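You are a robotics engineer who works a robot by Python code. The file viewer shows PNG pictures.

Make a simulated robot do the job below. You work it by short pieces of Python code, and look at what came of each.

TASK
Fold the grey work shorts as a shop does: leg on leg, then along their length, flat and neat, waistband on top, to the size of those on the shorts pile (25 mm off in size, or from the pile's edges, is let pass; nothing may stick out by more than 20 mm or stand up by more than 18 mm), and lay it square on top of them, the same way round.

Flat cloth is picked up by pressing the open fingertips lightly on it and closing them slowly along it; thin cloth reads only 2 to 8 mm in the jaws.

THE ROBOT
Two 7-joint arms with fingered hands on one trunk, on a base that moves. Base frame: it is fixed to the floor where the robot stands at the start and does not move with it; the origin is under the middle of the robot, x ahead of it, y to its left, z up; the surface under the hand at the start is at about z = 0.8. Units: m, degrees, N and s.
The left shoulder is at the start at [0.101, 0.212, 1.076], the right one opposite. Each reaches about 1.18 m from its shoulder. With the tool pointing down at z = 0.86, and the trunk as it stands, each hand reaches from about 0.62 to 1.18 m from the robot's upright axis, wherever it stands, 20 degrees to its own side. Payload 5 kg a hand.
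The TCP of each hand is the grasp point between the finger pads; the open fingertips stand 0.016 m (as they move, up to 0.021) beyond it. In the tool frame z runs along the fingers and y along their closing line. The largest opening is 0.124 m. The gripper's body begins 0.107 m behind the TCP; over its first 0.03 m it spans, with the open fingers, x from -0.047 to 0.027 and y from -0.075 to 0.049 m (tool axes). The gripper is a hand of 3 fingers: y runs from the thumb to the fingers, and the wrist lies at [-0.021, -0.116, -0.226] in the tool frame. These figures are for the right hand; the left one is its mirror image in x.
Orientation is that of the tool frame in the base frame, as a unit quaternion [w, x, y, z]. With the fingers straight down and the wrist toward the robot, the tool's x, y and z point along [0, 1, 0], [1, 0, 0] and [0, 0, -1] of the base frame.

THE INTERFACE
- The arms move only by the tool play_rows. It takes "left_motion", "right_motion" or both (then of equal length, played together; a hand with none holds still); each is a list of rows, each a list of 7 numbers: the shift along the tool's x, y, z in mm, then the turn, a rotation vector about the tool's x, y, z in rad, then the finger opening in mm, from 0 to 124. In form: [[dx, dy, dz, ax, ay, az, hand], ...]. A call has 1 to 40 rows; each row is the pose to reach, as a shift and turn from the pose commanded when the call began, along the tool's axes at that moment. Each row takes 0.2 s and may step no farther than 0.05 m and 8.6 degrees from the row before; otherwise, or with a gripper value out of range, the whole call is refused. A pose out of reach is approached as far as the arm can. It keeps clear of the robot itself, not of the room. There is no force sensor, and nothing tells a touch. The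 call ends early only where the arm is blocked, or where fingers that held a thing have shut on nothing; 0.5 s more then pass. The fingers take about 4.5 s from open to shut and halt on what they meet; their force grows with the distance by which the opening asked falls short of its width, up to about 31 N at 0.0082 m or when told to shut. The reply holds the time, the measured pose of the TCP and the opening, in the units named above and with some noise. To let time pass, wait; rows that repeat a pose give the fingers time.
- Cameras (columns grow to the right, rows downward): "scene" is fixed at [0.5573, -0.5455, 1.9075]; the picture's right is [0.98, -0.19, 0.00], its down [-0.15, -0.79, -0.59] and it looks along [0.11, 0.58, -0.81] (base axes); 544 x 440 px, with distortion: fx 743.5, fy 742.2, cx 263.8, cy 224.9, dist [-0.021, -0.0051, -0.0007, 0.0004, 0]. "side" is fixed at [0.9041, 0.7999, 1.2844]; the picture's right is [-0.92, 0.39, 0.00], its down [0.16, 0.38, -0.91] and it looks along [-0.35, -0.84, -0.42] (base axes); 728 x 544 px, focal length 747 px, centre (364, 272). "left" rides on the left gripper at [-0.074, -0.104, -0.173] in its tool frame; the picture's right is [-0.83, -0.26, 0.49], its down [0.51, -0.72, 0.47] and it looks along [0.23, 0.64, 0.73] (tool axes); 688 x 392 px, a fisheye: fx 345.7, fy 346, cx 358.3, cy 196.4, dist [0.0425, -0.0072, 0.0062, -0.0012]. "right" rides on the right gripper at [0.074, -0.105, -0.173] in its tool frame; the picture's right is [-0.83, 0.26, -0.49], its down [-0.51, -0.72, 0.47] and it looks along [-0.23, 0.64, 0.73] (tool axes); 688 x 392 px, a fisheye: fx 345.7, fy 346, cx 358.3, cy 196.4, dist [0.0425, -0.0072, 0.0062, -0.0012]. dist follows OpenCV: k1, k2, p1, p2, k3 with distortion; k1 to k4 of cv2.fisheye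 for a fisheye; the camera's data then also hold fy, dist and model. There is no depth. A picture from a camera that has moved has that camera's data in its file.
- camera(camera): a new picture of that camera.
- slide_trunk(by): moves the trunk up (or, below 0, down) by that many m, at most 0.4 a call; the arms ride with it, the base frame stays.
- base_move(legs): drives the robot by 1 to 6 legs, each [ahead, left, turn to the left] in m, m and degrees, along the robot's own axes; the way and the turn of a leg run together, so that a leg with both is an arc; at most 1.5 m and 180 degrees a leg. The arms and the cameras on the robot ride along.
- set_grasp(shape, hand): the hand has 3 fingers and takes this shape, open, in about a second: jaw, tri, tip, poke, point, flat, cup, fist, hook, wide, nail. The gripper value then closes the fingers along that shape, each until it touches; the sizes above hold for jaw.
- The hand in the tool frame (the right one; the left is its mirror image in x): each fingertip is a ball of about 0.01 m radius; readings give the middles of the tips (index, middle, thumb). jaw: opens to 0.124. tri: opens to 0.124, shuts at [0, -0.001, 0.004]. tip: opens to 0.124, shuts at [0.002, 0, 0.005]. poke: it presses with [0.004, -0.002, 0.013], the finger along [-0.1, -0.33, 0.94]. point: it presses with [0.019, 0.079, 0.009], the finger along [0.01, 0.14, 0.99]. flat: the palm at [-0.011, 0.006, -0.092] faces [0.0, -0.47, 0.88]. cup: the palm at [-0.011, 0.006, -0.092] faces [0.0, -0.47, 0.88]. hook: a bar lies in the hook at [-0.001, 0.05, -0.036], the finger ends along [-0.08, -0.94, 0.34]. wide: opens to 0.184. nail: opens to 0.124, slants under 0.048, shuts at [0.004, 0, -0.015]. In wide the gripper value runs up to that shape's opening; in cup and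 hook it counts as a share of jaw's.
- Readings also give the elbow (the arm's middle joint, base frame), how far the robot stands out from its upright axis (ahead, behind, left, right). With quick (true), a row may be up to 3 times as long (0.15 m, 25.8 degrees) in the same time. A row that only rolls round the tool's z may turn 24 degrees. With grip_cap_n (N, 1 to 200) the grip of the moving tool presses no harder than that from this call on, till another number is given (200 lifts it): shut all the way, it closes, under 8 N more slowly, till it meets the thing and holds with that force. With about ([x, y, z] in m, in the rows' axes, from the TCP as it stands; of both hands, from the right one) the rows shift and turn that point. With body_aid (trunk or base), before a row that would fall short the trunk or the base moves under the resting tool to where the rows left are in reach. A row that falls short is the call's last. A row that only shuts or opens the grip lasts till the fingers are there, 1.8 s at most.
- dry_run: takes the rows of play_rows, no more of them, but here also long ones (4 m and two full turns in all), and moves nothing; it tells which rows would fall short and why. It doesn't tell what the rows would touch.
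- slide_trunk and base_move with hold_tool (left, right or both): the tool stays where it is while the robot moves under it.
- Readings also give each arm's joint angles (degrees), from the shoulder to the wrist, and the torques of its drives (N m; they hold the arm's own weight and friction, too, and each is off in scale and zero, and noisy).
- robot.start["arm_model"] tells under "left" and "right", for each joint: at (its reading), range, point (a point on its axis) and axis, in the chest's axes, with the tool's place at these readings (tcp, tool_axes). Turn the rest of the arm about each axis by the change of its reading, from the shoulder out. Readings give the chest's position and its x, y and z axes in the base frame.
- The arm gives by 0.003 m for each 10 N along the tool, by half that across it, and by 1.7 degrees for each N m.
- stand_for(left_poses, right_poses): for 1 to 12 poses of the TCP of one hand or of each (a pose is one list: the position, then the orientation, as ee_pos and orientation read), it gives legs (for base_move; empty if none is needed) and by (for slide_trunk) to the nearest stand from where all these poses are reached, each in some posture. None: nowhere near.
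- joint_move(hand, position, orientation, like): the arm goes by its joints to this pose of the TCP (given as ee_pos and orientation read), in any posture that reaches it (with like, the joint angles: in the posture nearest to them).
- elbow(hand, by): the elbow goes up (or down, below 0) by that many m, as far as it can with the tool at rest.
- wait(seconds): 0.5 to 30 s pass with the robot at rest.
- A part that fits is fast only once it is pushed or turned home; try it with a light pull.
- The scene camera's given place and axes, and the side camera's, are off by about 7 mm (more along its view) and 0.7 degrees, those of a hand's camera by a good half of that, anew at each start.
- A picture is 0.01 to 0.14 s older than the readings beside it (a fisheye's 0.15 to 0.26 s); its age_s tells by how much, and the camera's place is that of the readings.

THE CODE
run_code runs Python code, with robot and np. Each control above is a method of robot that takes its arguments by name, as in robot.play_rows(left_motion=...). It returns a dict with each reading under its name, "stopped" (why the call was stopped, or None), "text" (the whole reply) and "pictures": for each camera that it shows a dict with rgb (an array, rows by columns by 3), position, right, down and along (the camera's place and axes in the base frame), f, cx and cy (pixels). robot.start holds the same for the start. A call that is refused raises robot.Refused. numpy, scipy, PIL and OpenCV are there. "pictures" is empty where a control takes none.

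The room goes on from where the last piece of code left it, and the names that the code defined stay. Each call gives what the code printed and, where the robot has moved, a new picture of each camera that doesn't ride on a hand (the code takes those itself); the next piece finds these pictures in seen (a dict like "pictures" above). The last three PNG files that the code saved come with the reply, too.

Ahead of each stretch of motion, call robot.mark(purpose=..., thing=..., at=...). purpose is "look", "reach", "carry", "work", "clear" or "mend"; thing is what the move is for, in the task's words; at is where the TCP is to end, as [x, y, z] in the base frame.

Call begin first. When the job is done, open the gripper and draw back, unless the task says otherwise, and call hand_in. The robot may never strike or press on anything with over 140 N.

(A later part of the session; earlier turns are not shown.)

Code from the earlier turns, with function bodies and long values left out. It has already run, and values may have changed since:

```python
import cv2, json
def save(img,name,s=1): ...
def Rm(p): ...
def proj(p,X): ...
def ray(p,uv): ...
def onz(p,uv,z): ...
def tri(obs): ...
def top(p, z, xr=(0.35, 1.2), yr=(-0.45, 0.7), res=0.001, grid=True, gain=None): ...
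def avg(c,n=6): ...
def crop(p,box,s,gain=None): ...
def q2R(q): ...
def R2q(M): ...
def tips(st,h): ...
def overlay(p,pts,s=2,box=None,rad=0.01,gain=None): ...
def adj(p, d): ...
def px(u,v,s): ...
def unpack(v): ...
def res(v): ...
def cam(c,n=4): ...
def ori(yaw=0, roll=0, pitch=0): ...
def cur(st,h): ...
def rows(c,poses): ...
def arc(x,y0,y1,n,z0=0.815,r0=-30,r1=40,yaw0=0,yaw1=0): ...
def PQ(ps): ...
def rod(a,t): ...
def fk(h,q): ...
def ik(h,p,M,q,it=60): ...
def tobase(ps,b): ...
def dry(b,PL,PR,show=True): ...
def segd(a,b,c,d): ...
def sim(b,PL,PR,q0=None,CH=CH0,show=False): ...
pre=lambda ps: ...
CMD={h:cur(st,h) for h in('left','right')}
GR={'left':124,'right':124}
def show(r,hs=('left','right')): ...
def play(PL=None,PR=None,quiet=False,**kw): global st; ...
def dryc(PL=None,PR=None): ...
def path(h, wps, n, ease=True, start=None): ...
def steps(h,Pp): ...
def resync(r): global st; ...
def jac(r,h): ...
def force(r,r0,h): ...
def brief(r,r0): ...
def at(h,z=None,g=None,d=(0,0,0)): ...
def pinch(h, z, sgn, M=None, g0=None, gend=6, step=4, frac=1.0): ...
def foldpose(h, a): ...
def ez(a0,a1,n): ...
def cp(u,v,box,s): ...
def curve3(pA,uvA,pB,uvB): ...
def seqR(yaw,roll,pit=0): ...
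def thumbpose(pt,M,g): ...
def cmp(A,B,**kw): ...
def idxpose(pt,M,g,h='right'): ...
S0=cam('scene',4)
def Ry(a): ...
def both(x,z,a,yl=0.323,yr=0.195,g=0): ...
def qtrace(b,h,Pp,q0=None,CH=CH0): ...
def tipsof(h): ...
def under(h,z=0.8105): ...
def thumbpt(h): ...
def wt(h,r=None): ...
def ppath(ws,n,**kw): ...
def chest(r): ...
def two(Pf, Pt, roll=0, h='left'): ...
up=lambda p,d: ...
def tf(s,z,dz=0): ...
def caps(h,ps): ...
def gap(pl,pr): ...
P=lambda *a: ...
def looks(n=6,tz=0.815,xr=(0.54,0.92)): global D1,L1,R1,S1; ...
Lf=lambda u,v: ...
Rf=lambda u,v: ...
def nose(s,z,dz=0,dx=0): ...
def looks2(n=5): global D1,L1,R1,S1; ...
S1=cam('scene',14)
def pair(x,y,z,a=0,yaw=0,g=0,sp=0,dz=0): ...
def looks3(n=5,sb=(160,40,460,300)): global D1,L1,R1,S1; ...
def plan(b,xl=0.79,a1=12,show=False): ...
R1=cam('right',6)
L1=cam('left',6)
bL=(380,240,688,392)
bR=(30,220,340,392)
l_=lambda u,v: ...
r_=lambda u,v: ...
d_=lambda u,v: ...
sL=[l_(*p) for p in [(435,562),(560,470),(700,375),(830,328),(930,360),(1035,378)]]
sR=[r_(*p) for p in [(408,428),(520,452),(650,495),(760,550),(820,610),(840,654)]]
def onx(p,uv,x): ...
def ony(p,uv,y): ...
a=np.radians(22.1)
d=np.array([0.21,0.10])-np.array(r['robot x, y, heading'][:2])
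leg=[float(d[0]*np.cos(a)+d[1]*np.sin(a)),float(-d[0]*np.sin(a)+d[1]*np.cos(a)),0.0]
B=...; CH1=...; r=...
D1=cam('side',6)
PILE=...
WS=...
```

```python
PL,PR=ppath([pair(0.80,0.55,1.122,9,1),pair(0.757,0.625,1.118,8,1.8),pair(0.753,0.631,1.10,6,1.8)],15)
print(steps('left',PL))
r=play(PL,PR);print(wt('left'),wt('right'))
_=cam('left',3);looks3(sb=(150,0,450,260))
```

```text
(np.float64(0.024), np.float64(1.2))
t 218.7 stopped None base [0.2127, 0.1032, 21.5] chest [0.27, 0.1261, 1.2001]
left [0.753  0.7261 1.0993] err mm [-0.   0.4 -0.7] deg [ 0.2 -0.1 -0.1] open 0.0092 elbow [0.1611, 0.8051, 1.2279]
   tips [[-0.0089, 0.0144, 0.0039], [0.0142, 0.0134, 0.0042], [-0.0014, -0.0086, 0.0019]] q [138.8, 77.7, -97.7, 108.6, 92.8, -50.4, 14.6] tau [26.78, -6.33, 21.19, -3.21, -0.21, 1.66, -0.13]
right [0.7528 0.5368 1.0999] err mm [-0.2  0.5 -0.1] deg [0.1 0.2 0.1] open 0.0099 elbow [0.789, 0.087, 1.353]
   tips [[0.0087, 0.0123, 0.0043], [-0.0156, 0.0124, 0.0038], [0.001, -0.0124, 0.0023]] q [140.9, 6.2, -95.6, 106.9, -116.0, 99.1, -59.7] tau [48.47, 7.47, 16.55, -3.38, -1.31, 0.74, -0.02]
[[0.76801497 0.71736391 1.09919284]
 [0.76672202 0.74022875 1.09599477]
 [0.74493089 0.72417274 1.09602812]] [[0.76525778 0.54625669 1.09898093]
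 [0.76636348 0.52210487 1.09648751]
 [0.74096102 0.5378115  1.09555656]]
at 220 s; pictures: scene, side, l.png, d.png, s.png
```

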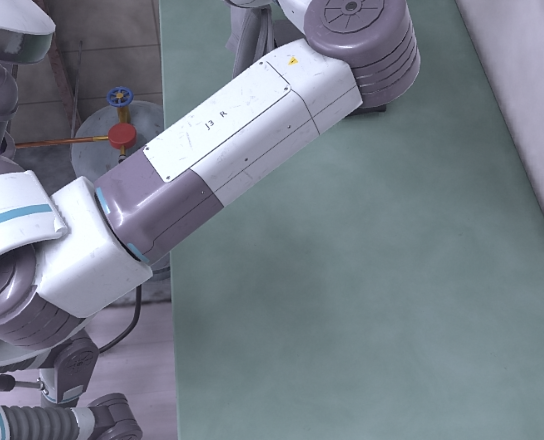

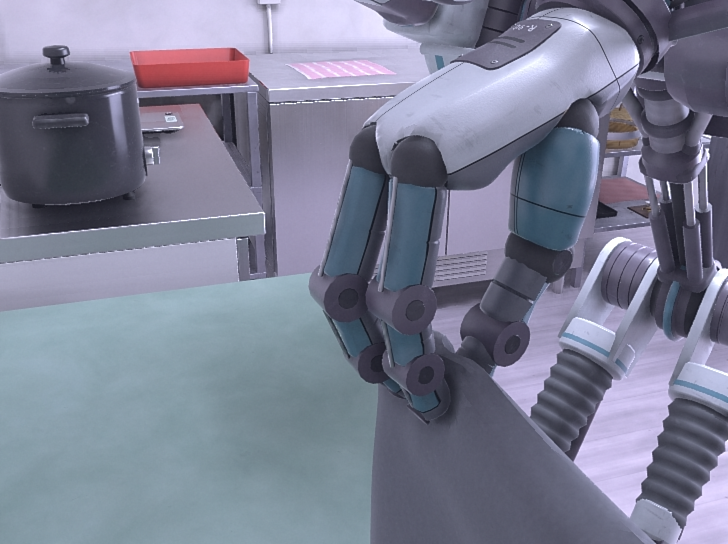

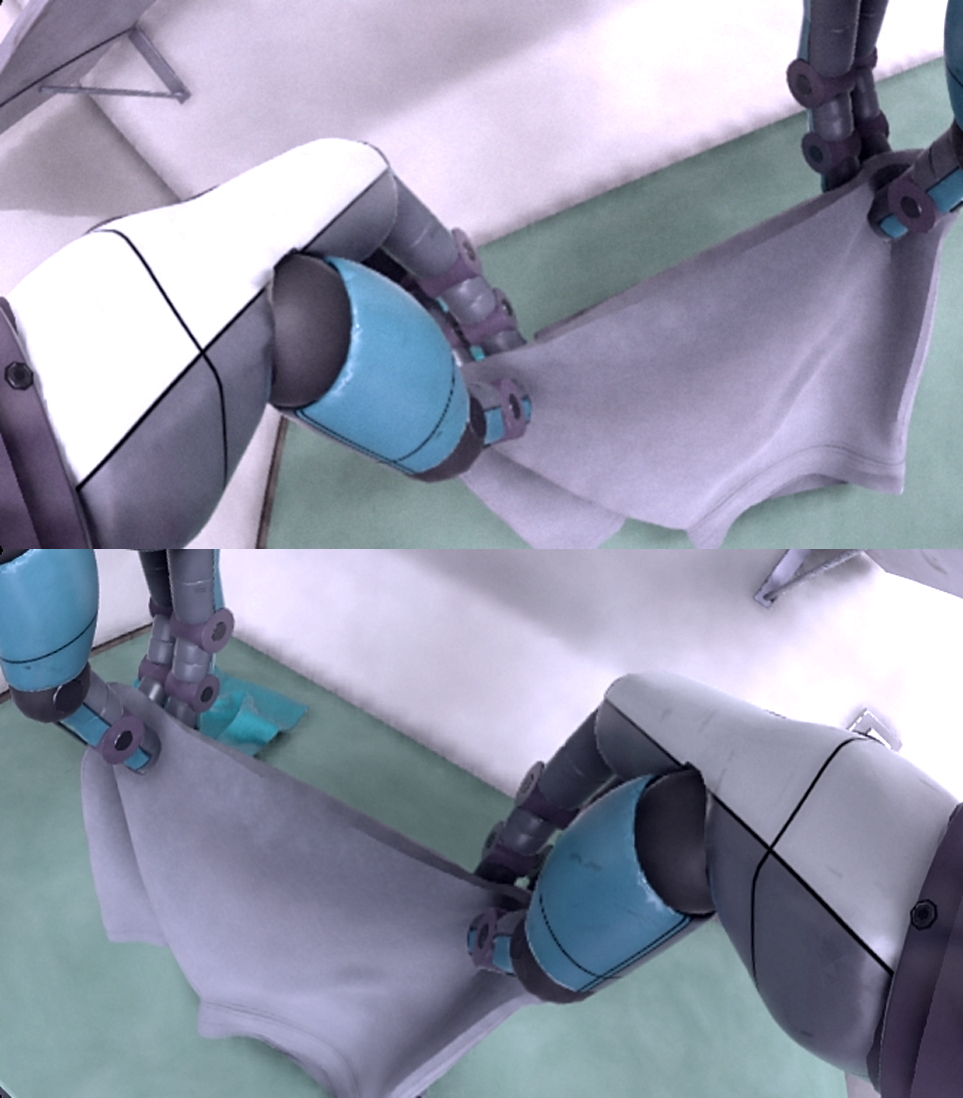

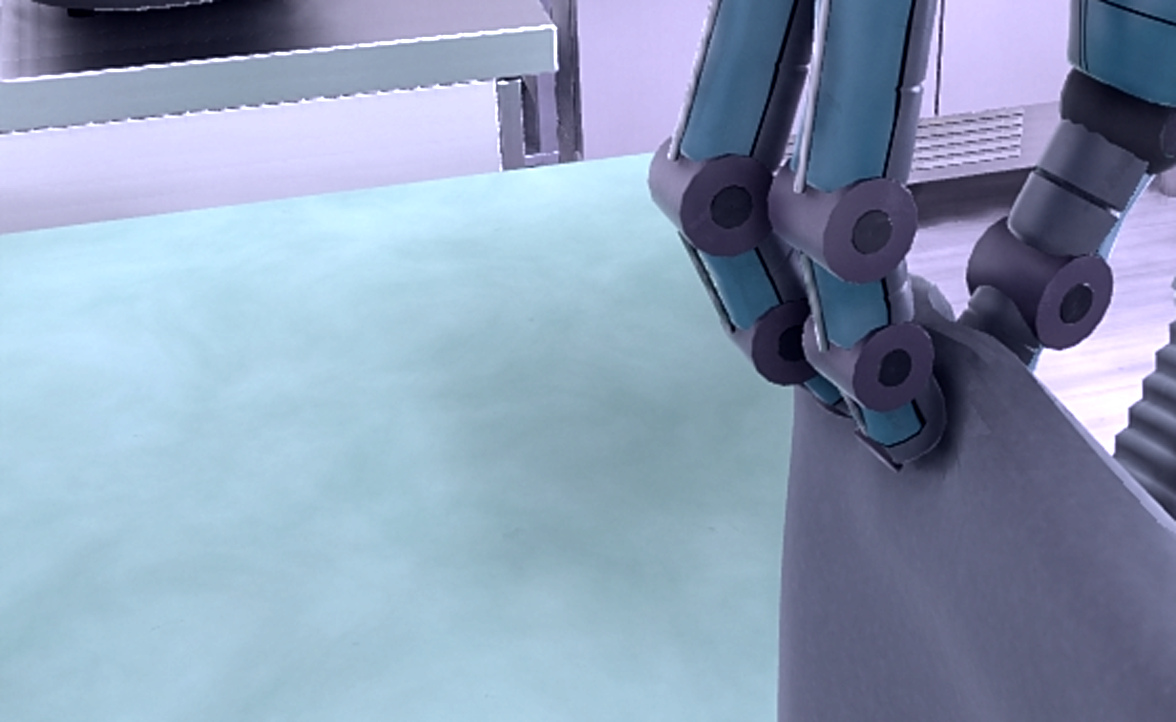

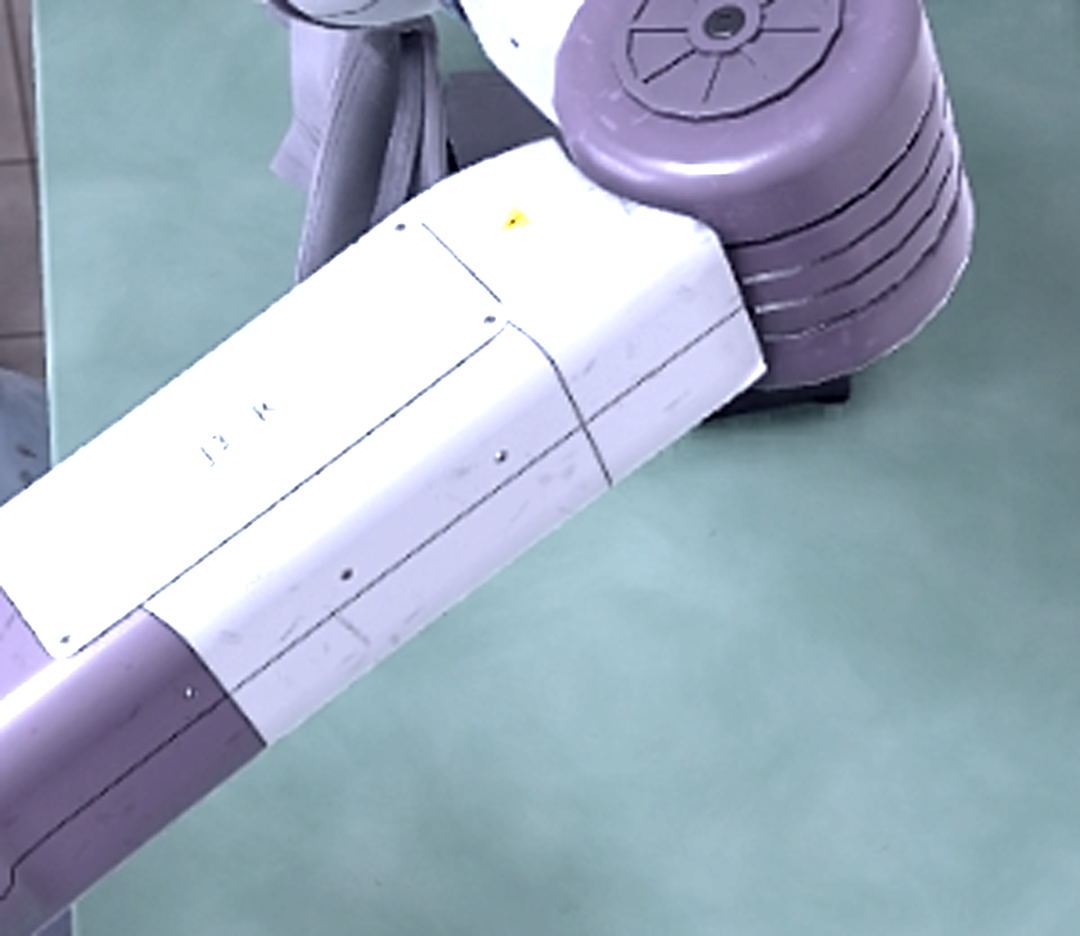

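```python
R1=cam('right',6);L1=cam('left',6)
bL=(380,240,688,392);bR=(30,220,340,392)
pts=np.array([PILE[k] for k in ('NR','NL','HEM','FL','FR')])
save(overlay(L1,pts,3.8,bL,rad=0.005,gain=(50,2.2)),'l.png');save(overlay(R1,pts,3.8,bR,rad=0.005,gain=(50,2.0)),'r.png')
Lf=lambda u,v:px(u,v,1.4);Rf=lambda u,v:px(u,v-549,1.4)
print('seam left end',tri([(L1,Lf(688,530)),(R1,Rf(201,1001)),(S1,cp(296,122,(150,0),3.6))]))
print('band left tip',tri([(R1,Rf(198,1032)),(S1,cp(272,168,(150,0),3.6))]))
print('band right corner',[ony(L1,Lf(902,492),y) for y in (0.49,0.5,0.51,0.52)])
```

```text
seam left end (array([0.72122476, 0.67985577, 0.89327073]), [array([ 1.4, -0.9]), array([-1.6, -1.4]), array([-0.2,  0.5])])
band left tip (array([0.70509105, 0.67312893, 0.8684696 ]), [array([ 0.1, -0.3]), array([-0.1,  0.1])])
band right corner [array([0.69 , 0.49 , 0.777]), array([0.687, 0.5  , 0.804]), array([0.683, 0.51 , 0.83 ]), array([0.68 , 0.52 , 0.857])]
at 220 s; pictures: l.png, r.png
```

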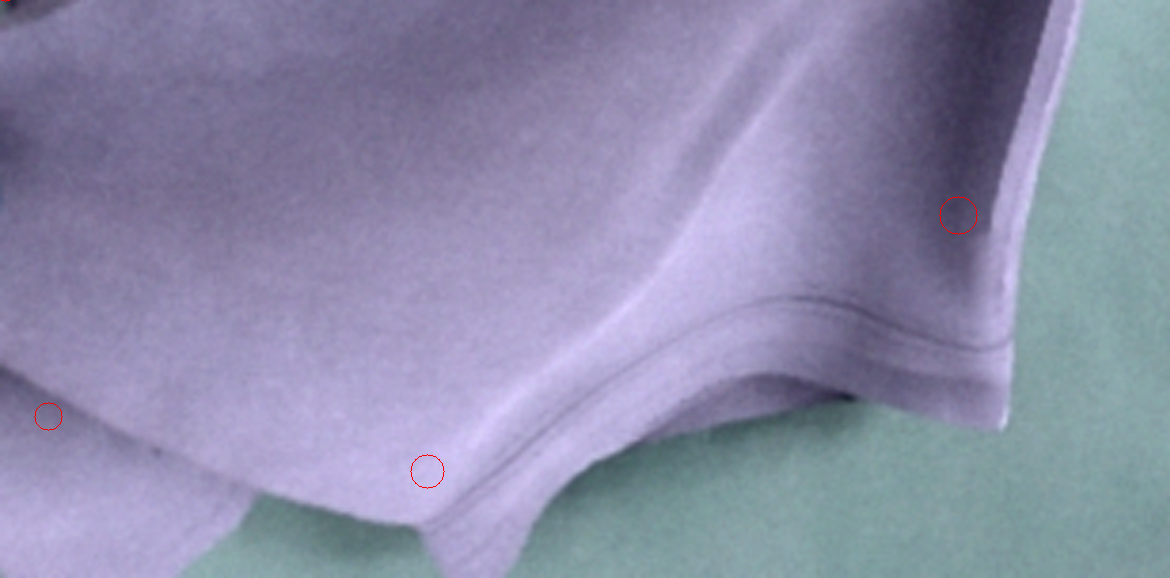

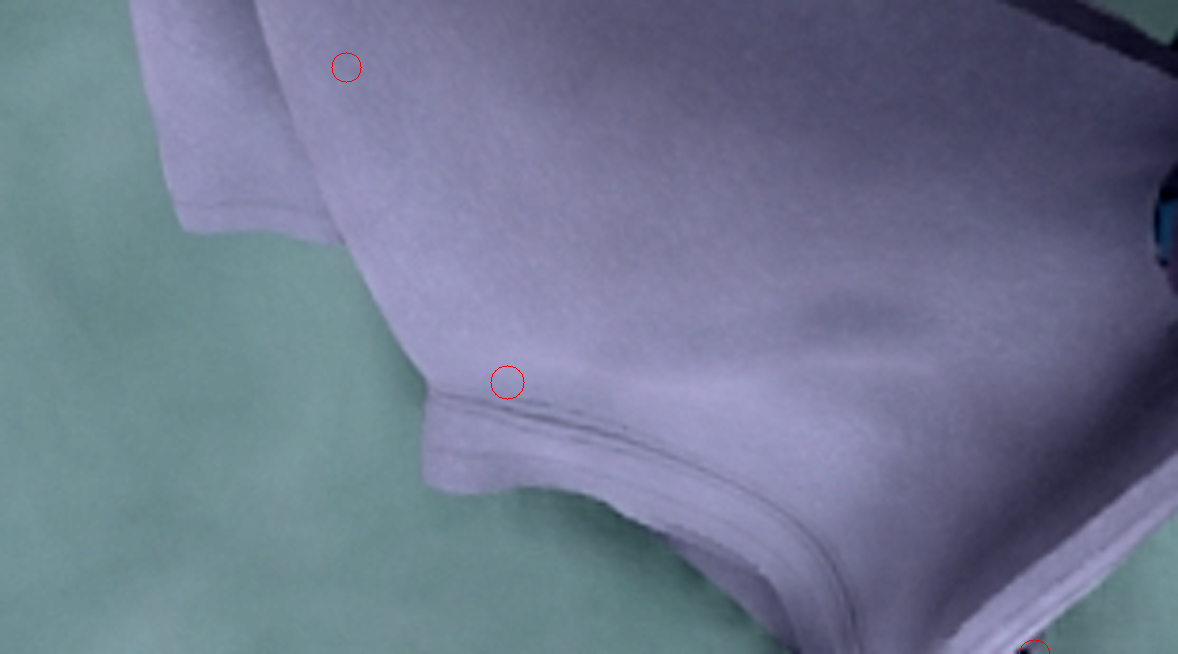

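```python
PL,PR=ppath([pair(0.765,0.631,1.068,3,1.8),pair(0.80,0.632,1.024,-3,1.8),pair(0.85,0.633,0.984,-8,1.8),pair(0.905,0.634,0.94,-12,1.8)],16)
print(steps('left',PL),min(gap(a,b) for a,b in zip(PL,PR)))
r=play(PL,PR);print(wt('left'),wt('right'))
looks3(sb=(150,0,450,260))
```

```text
(np.float64(0.019), np.float64(1.9)) (np.float64(0.043059647329572084), 11, 11)
t 223.6 stopped None base [0.2127, 0.1032, 21.5] chest [0.2701, 0.1265, 1.1995]
left [0.9054 0.7289 0.9396] err mm [ 0.4  0.2 -0.4] deg [-0.1 -0.2 -0.2] open 0.0092 elbow [0.377, 0.7771, 1.2259]
   tips [[-0.0089, 0.0144, 0.0039], [0.015, 0.0125, 0.0037], [-0.0014, -0.0086, 0.0019]] q [128.8, 51.7, -104.7, 79.5, 98.8, -52.4, 9.1] tau [43.43, 0.05, 20.37, -3.5, 0.0, 1.16, -0.2]
right [0.9048 0.5396 0.94  ] err mm [-0.2  0.3  0. ] deg [-0.2  0.1  0.2] open 0.0099 elbow [0.8292, 0.05, 1.2299]
   tips [[0.0087, 0.0123, 0.0043], [-0.0156, 0.0124, 0.0038], [0.001, -0.0124, 0.0023]] q [126.3, 12.0, -99.1, 86.9, -114.4, 80.2, -78.4] tau [58.1, 4.56, 17.8, -0.62, -1.0, 0.36, -0.09]
[[0.91967135 0.72012118 0.93501297]
 [0.91654968 0.74376595 0.93255527]
 [0.89671922 0.72695034 0.9389894 ]] [[0.91632713 0.5490303  0.93513535]
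 [0.91671742 0.52483933 0.93281266]
 [0.89219443 0.54054801 0.93949923]]
at 224 s; pictures: scene, side, l.png, d.png, s.png
```

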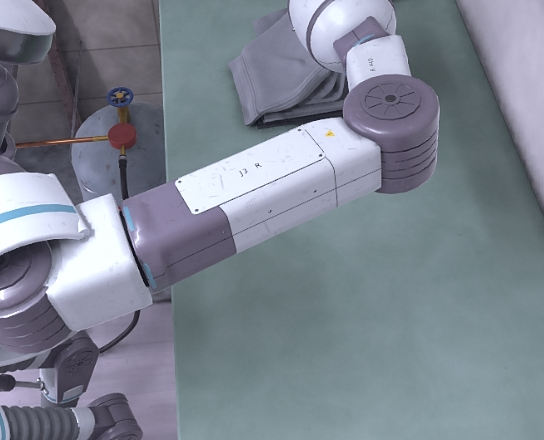

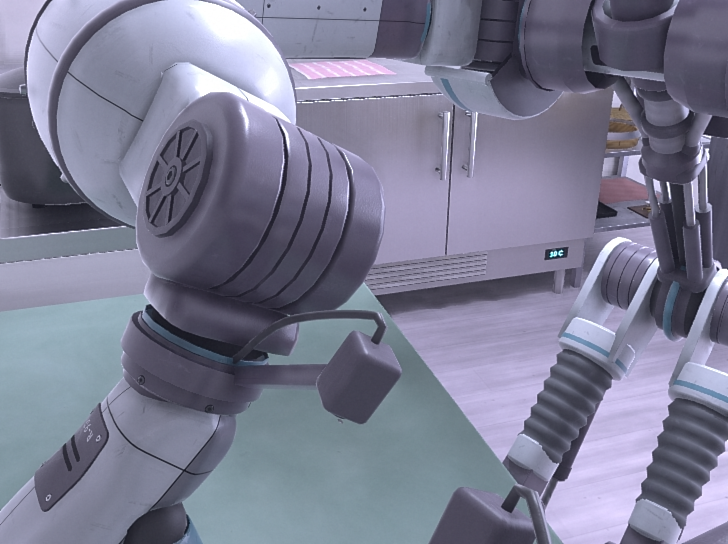

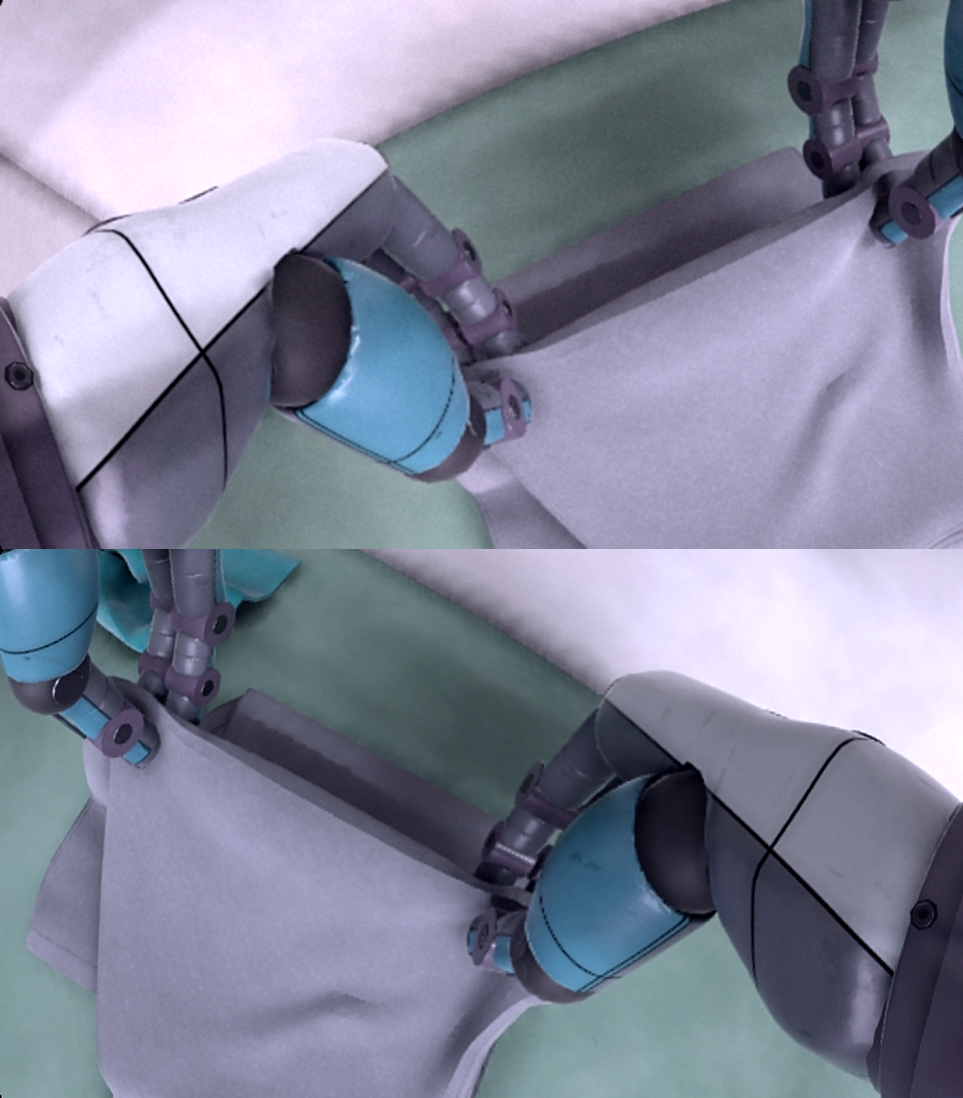

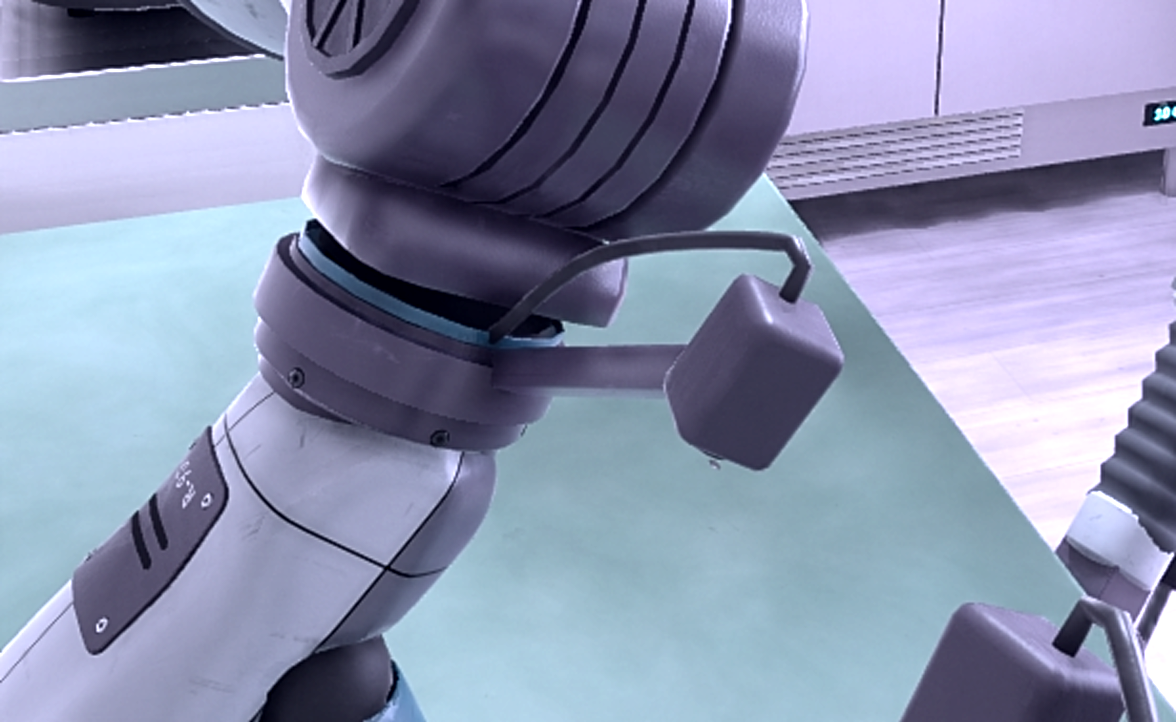

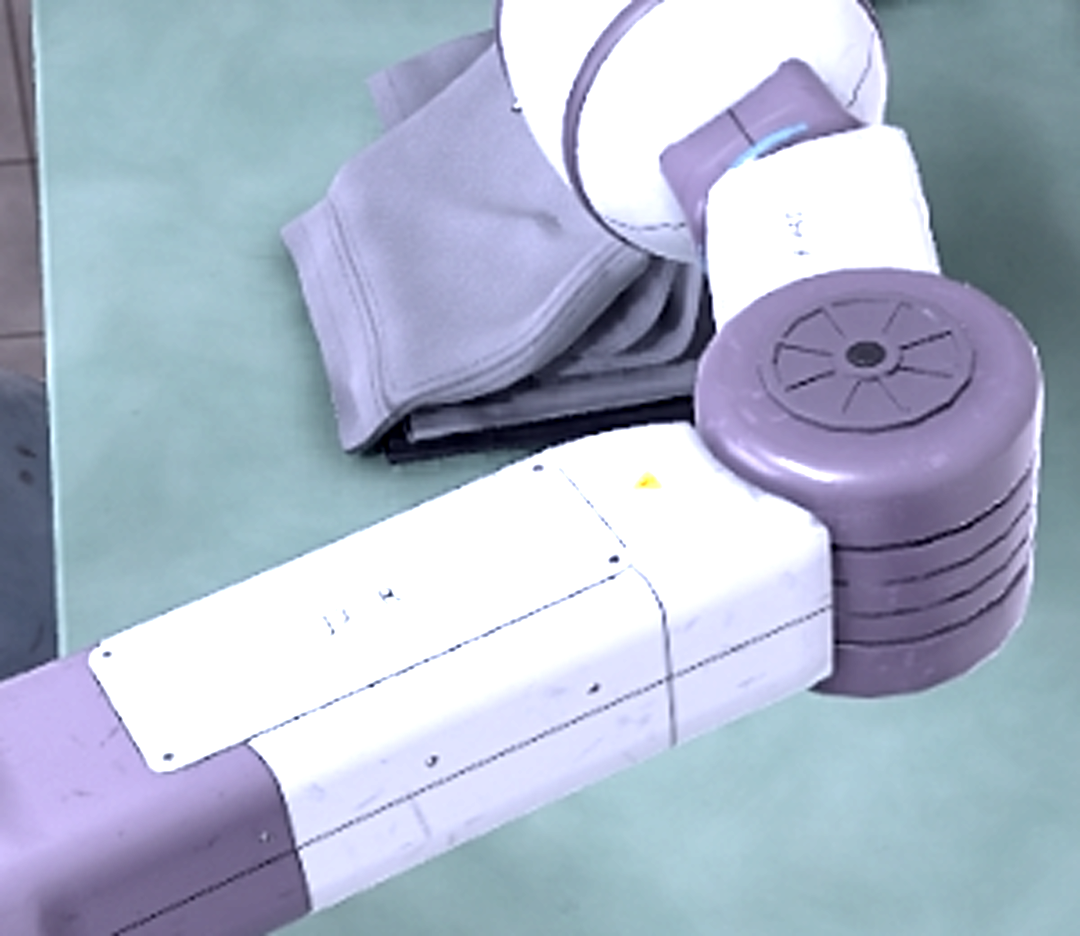

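```python
S1=cam('scene',12)
def ptop(p,z=0.835,xr=(0.66,1.08),yr=(0.42,0.84),res=0.0007,gain=(40,2.0)):
    im=top(p,z,xr,yr,res,gain=gain)
    pts=np.array([PILE[k] for k in ('NR','FR','FL','HEM')]+[[0.826,0.712,0.825],PILE['NL']])
    cv2.polylines(im,[np.int32(np.round(np.c_[(yr[1]-pts[:,1])/res,(xr[1]-pts[:,0])/res]))],True,(255,60,60),1)
    return im
save(np.hstack([ptop(S1,0.83),ptop(S0,0.826)]),'t.png')
save(crop(S1,(220,0,360,140),7,gain=(30,2.2)),'s.png')
```

```text
at 224 s; pictures: t.png, s.png
```

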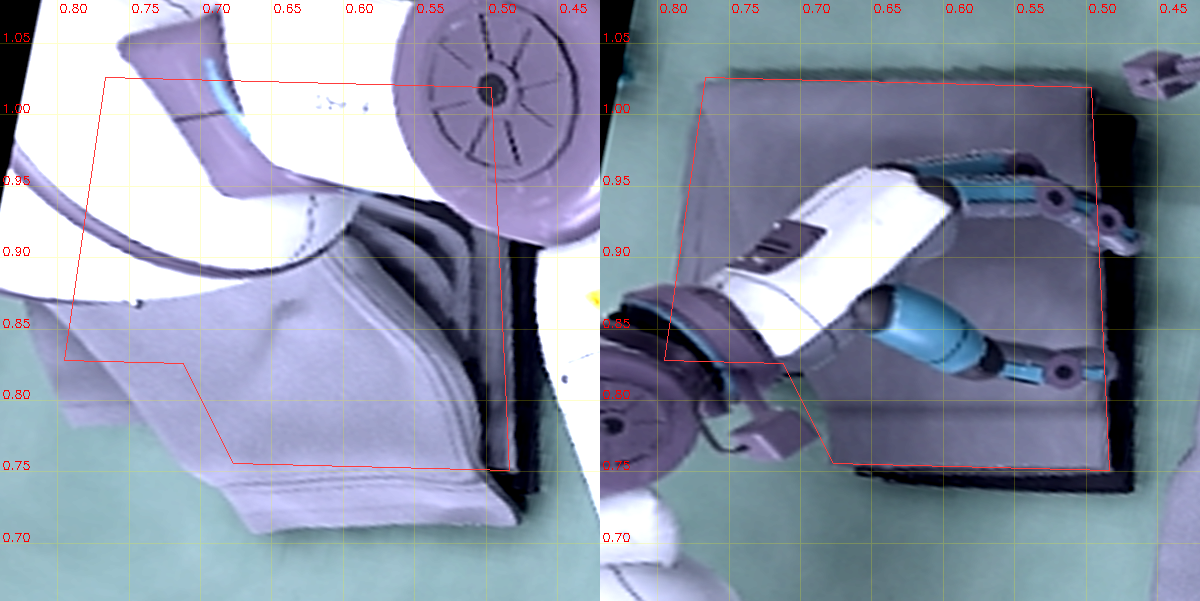

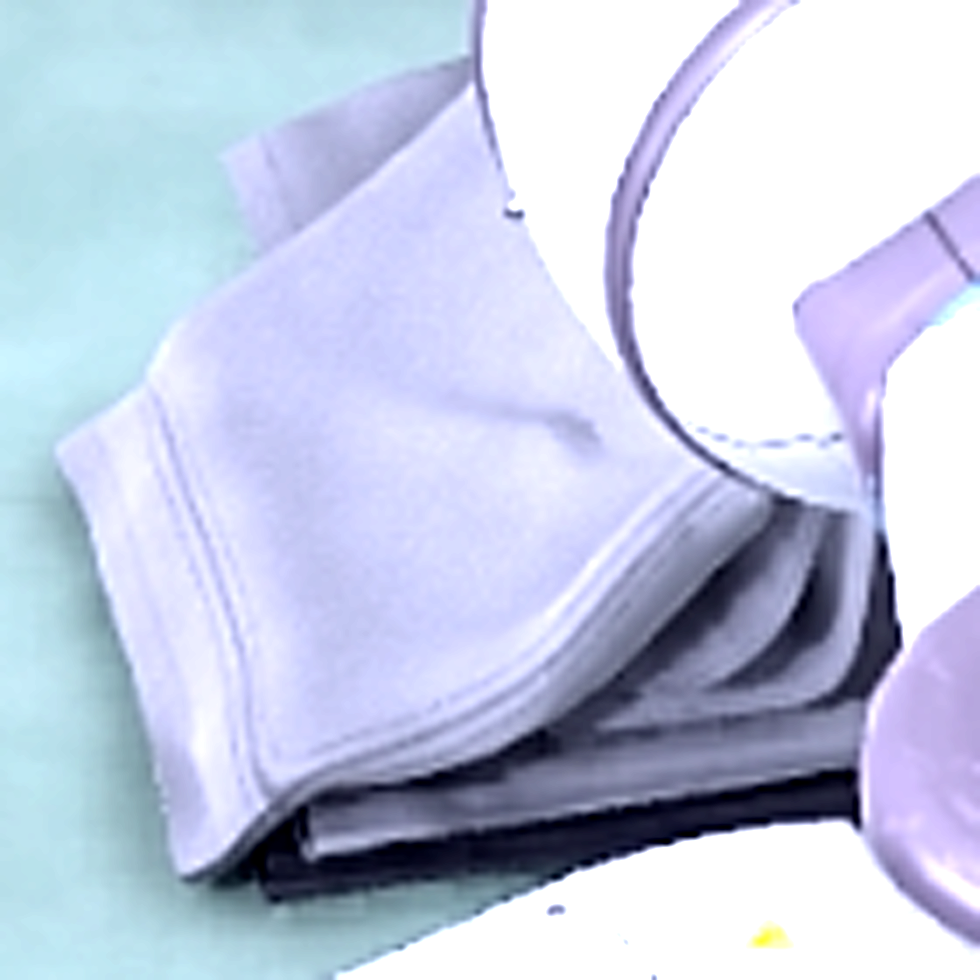

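```python
PL,PR=ppath([pair(0.95,0.634,0.90,-17,1.5),pair(0.985,0.634,0.868,-22,1.0)],8)
r=play(PL,PR);print(wt('left'),wt('right'))
def looks4(n=6,z=0.84):
    global R1,L1,S1
    _=cam('left',1)
    R1=cam('right',n);L1=cam('left',n);S1=cam('scene',2*n)
    save(np.vstack([crop(L1,(0,0,688,392),1.4,gain=(25,2.0)),crop(R1,(0,0,688,392),1.4,gain=(25,1.9))]),'l.png')
    save(crop(S1,(220,0,420,140),5.6,gain=(25,1.9)),'s.png');save(ptop(S1,z,res=0.0005),'t.png')
looks4()
```

```text
t 225.7 stopped None base [0.2127, 0.1033, 21.5] chest [0.2697, 0.126, 1.2032]
left [0.9864 0.7283 0.8668] err mm [ 0.1 -0.4 -1.2] deg [0.1 0.1 0.1] open 0.009 elbow [0.51, 0.7009, 1.1842]
   tips [[-0.0089, 0.0144, 0.0039], [0.015, 0.0125, 0.0037], [-0.0014, -0.0086, 0.0019]] q [120.3, 33.4, -102.6, 50.8, 105.4, -61.0, -2.7] tau [52.43, 2.79, 15.93, -3.76, 0.21, 0.97, -0.2]
right [0.9835 0.5398 0.8674] err mm [-0.2  0.5 -0.6] deg [-0.1 -0.  -0. ] open 0.0094 elbow [0.8241, 0.0692, 1.1749]
   tips [[0.0087, 0.0123, 0.0043], [-0.0151, 0.0112, 0.0034], [0.001, -0.0124, 0.0023]] q [118.8, 9.7, -97.8, 67.5, -107.4, 73.5, -93.8] tau [62.69, 3.4, 15.61, -0.89, -0.78, 0.17, -0.21]
[[0.99953263 0.71938363 0.85974221]
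 [0.99624533 0.74305738 0.85784292]
 [0.97773243 0.72643426 0.8677603 ]] [[0.99419284 0.5490124  0.86059817]
 [0.99273333 0.52525984 0.85913323]
 [0.97101381 0.54097979 0.86905924]]
at 226 s; pictures: scene, side, l.png, s.png, t.png
```

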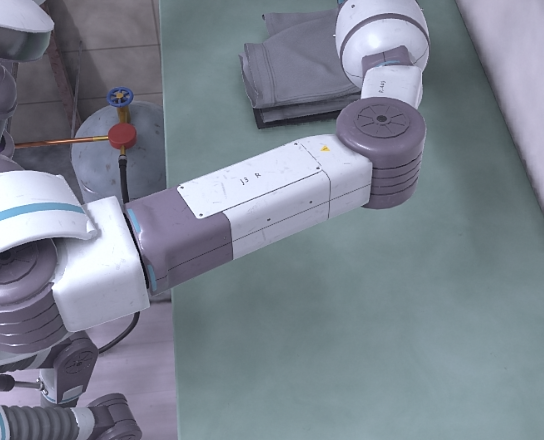

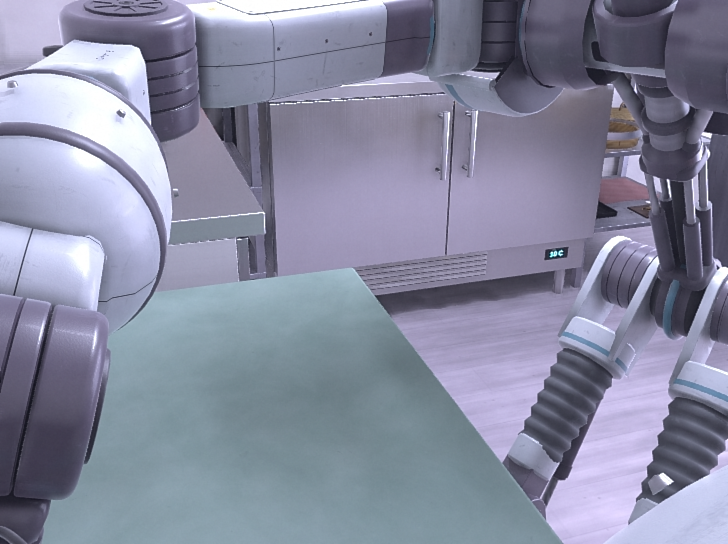

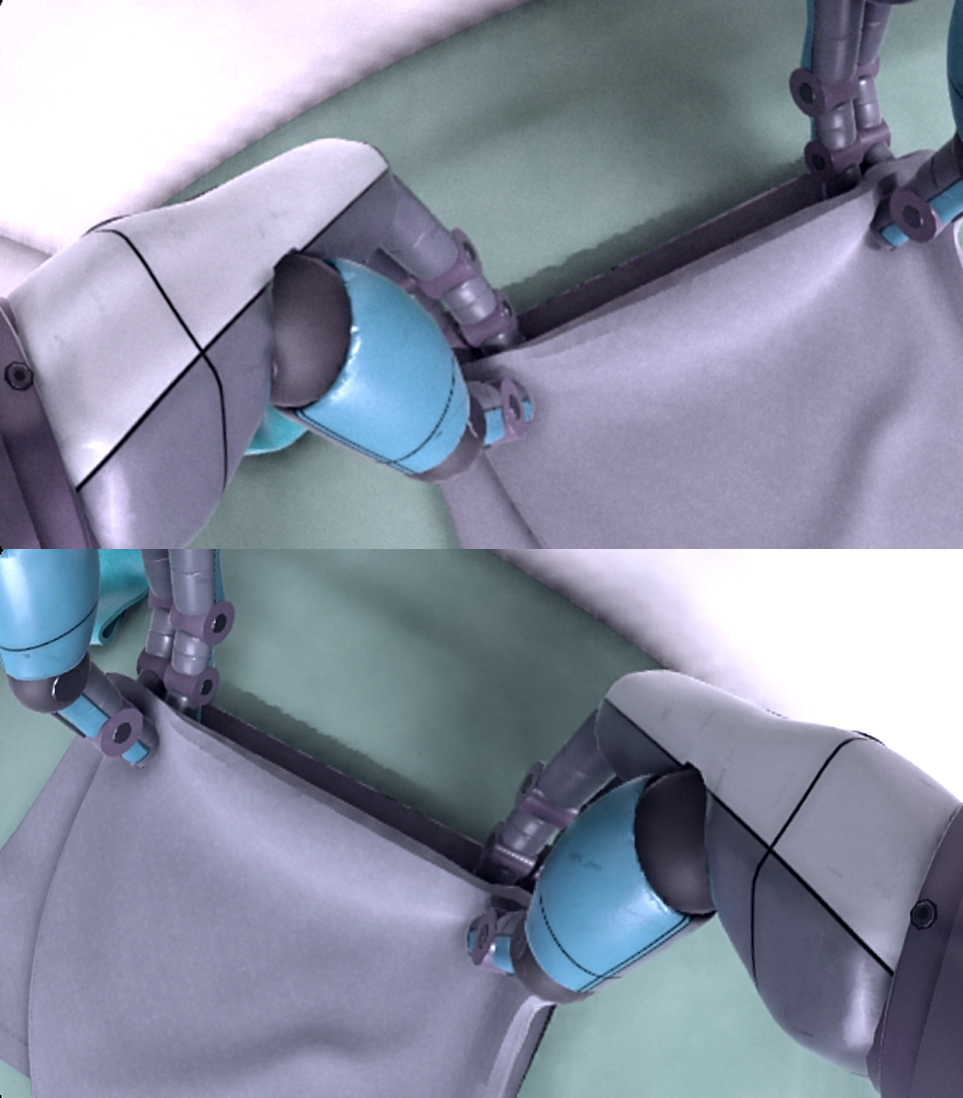

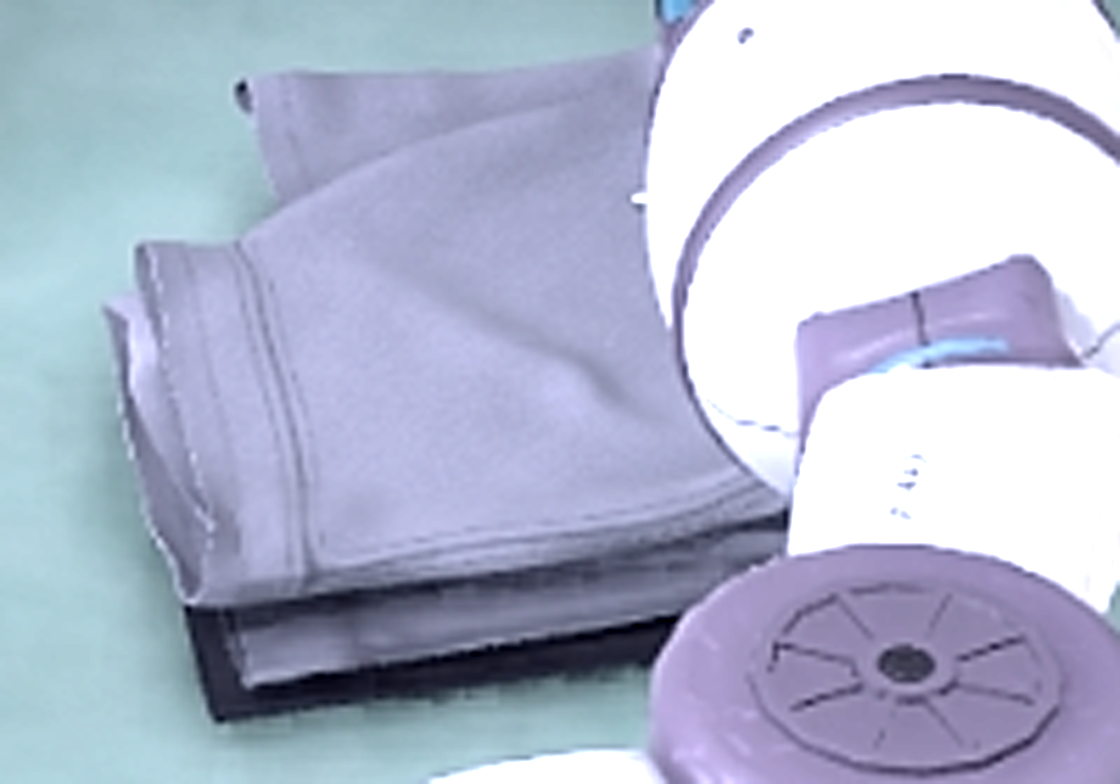

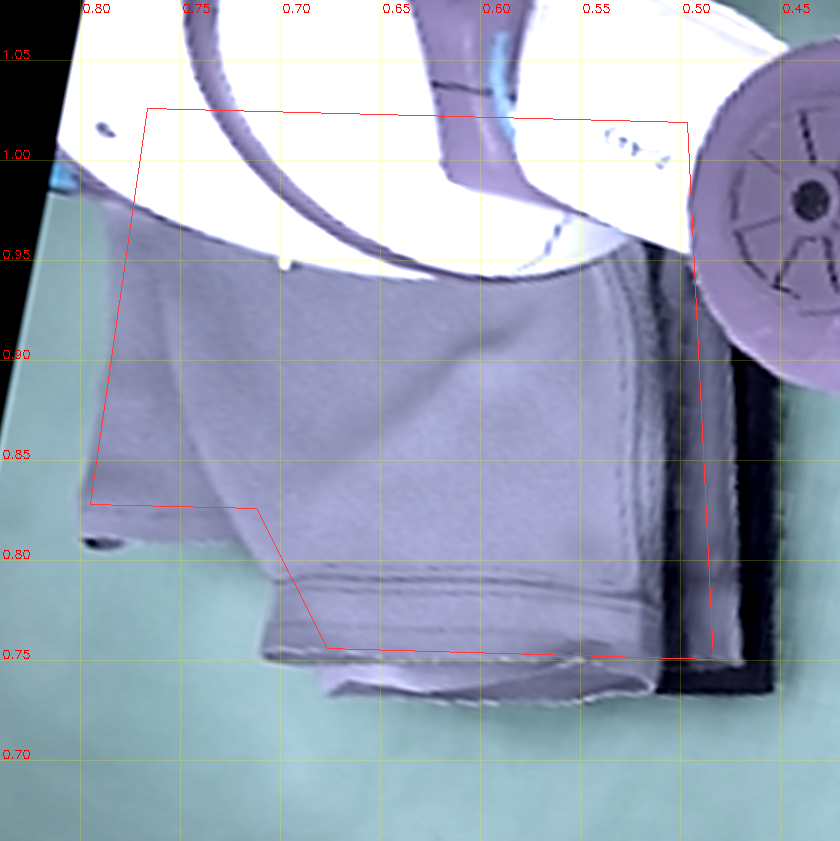

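```python
import inspect
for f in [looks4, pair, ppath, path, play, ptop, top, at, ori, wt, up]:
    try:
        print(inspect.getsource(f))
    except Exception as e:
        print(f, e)
looks4('c0',0.84)
print(CMD, GR)
```

```text
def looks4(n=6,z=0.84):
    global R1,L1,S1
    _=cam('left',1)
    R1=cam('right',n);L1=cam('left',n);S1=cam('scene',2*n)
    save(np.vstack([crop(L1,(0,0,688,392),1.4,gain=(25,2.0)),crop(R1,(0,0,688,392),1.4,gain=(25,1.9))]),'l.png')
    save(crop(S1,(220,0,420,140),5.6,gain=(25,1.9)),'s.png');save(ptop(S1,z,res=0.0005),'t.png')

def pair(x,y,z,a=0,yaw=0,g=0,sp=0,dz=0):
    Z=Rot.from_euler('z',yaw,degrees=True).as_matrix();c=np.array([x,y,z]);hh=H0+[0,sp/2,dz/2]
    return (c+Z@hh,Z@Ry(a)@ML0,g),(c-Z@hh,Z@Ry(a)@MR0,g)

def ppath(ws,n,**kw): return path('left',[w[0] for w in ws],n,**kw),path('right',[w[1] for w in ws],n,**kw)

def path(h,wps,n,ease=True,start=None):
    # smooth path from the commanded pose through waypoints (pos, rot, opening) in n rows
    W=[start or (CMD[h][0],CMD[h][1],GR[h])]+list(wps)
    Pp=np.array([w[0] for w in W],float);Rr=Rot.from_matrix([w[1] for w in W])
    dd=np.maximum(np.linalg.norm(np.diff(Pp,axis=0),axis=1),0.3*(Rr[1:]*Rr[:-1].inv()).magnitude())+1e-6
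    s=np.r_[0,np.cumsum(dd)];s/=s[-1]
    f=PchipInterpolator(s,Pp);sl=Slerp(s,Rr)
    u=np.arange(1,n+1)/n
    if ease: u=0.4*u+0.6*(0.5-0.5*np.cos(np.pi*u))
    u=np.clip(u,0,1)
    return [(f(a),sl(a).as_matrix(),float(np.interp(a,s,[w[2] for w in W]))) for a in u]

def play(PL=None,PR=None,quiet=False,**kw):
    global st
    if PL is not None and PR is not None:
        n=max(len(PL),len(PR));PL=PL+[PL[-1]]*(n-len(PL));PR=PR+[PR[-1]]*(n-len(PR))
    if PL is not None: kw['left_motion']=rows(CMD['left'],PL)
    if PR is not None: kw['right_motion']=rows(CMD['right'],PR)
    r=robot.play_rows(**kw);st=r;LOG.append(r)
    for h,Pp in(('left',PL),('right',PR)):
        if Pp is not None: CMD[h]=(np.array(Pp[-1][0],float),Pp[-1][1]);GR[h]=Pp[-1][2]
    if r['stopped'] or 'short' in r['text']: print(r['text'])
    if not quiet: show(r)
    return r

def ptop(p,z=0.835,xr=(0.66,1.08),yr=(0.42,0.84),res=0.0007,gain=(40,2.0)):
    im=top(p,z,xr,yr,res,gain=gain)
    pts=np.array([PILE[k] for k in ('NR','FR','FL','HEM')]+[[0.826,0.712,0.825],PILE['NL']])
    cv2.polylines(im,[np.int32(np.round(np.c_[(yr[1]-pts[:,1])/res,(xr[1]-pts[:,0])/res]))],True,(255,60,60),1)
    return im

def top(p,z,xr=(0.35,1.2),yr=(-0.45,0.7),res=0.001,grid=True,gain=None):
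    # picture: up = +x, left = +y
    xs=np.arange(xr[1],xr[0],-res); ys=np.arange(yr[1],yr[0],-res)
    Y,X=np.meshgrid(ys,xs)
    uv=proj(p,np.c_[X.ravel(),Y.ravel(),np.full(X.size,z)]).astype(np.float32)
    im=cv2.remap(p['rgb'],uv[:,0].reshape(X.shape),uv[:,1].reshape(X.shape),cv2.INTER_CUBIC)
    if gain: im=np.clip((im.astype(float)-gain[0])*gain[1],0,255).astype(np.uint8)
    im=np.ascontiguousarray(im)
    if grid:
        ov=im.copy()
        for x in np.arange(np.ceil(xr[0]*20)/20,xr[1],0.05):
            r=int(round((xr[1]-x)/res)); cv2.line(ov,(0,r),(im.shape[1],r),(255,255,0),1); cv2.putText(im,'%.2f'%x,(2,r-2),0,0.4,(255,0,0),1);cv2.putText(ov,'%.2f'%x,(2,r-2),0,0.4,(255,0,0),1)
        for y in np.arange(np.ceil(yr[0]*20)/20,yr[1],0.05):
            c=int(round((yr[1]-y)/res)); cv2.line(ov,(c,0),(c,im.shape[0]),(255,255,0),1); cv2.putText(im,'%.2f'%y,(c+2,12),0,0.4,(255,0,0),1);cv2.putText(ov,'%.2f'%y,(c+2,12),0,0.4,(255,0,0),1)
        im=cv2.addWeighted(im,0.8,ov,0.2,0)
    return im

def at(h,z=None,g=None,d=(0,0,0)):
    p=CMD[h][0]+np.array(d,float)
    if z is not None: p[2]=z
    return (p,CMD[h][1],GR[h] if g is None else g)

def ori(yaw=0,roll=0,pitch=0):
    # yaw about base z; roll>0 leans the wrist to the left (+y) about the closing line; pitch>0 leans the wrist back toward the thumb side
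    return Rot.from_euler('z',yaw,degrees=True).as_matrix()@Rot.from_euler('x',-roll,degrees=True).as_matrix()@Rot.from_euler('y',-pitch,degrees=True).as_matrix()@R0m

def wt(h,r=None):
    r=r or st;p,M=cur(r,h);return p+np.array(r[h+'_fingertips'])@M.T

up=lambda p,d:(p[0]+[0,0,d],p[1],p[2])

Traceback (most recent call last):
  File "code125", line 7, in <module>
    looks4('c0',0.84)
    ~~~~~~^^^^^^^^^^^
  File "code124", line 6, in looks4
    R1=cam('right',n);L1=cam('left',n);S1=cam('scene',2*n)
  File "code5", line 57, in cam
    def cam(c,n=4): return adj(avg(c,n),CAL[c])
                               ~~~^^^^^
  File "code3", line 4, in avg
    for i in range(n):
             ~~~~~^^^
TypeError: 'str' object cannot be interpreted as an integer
at 226 s; pictures: none, as the robot has not moved
```

```python
looks4(6,0.84)
print(CMD, GR)
print(wt('left'),wt('right'))
```

```text
{'left': (array([0.9863483 , 0.72865201, 0.868     ]), array([[-0.06296843,  0.95322124, -0.29564208],
       [ 0.99159823,  0.02621633, -0.12667147],
       [-0.11299529, -0.30113447, -0.94686329]])), 'right': (array([0.9836517 , 0.53934799, 0.868     ]), array([[ 0.02832379,  0.9535555 , -0.29988276],
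       [ 0.99319174,  0.00706658,  0.11627655],
       [ 0.11299529, -0.30113447, -0.94686329]]))} {'left': 0.0, 'right': 0.0}
[[0.99953263 0.71938363 0.85974221]
 [0.99624533 0.74305738 0.85784292]
 [0.97773243 0.72643426 0.8677603 ]] [[0.99419284 0.5490124  0.86059817]
 [0.99273333 0.52525984 0.85913323]
 [0.97101381 0.54097979 0.86905924]]
at 226 s; pictures: l.png, s.png, t.png
```

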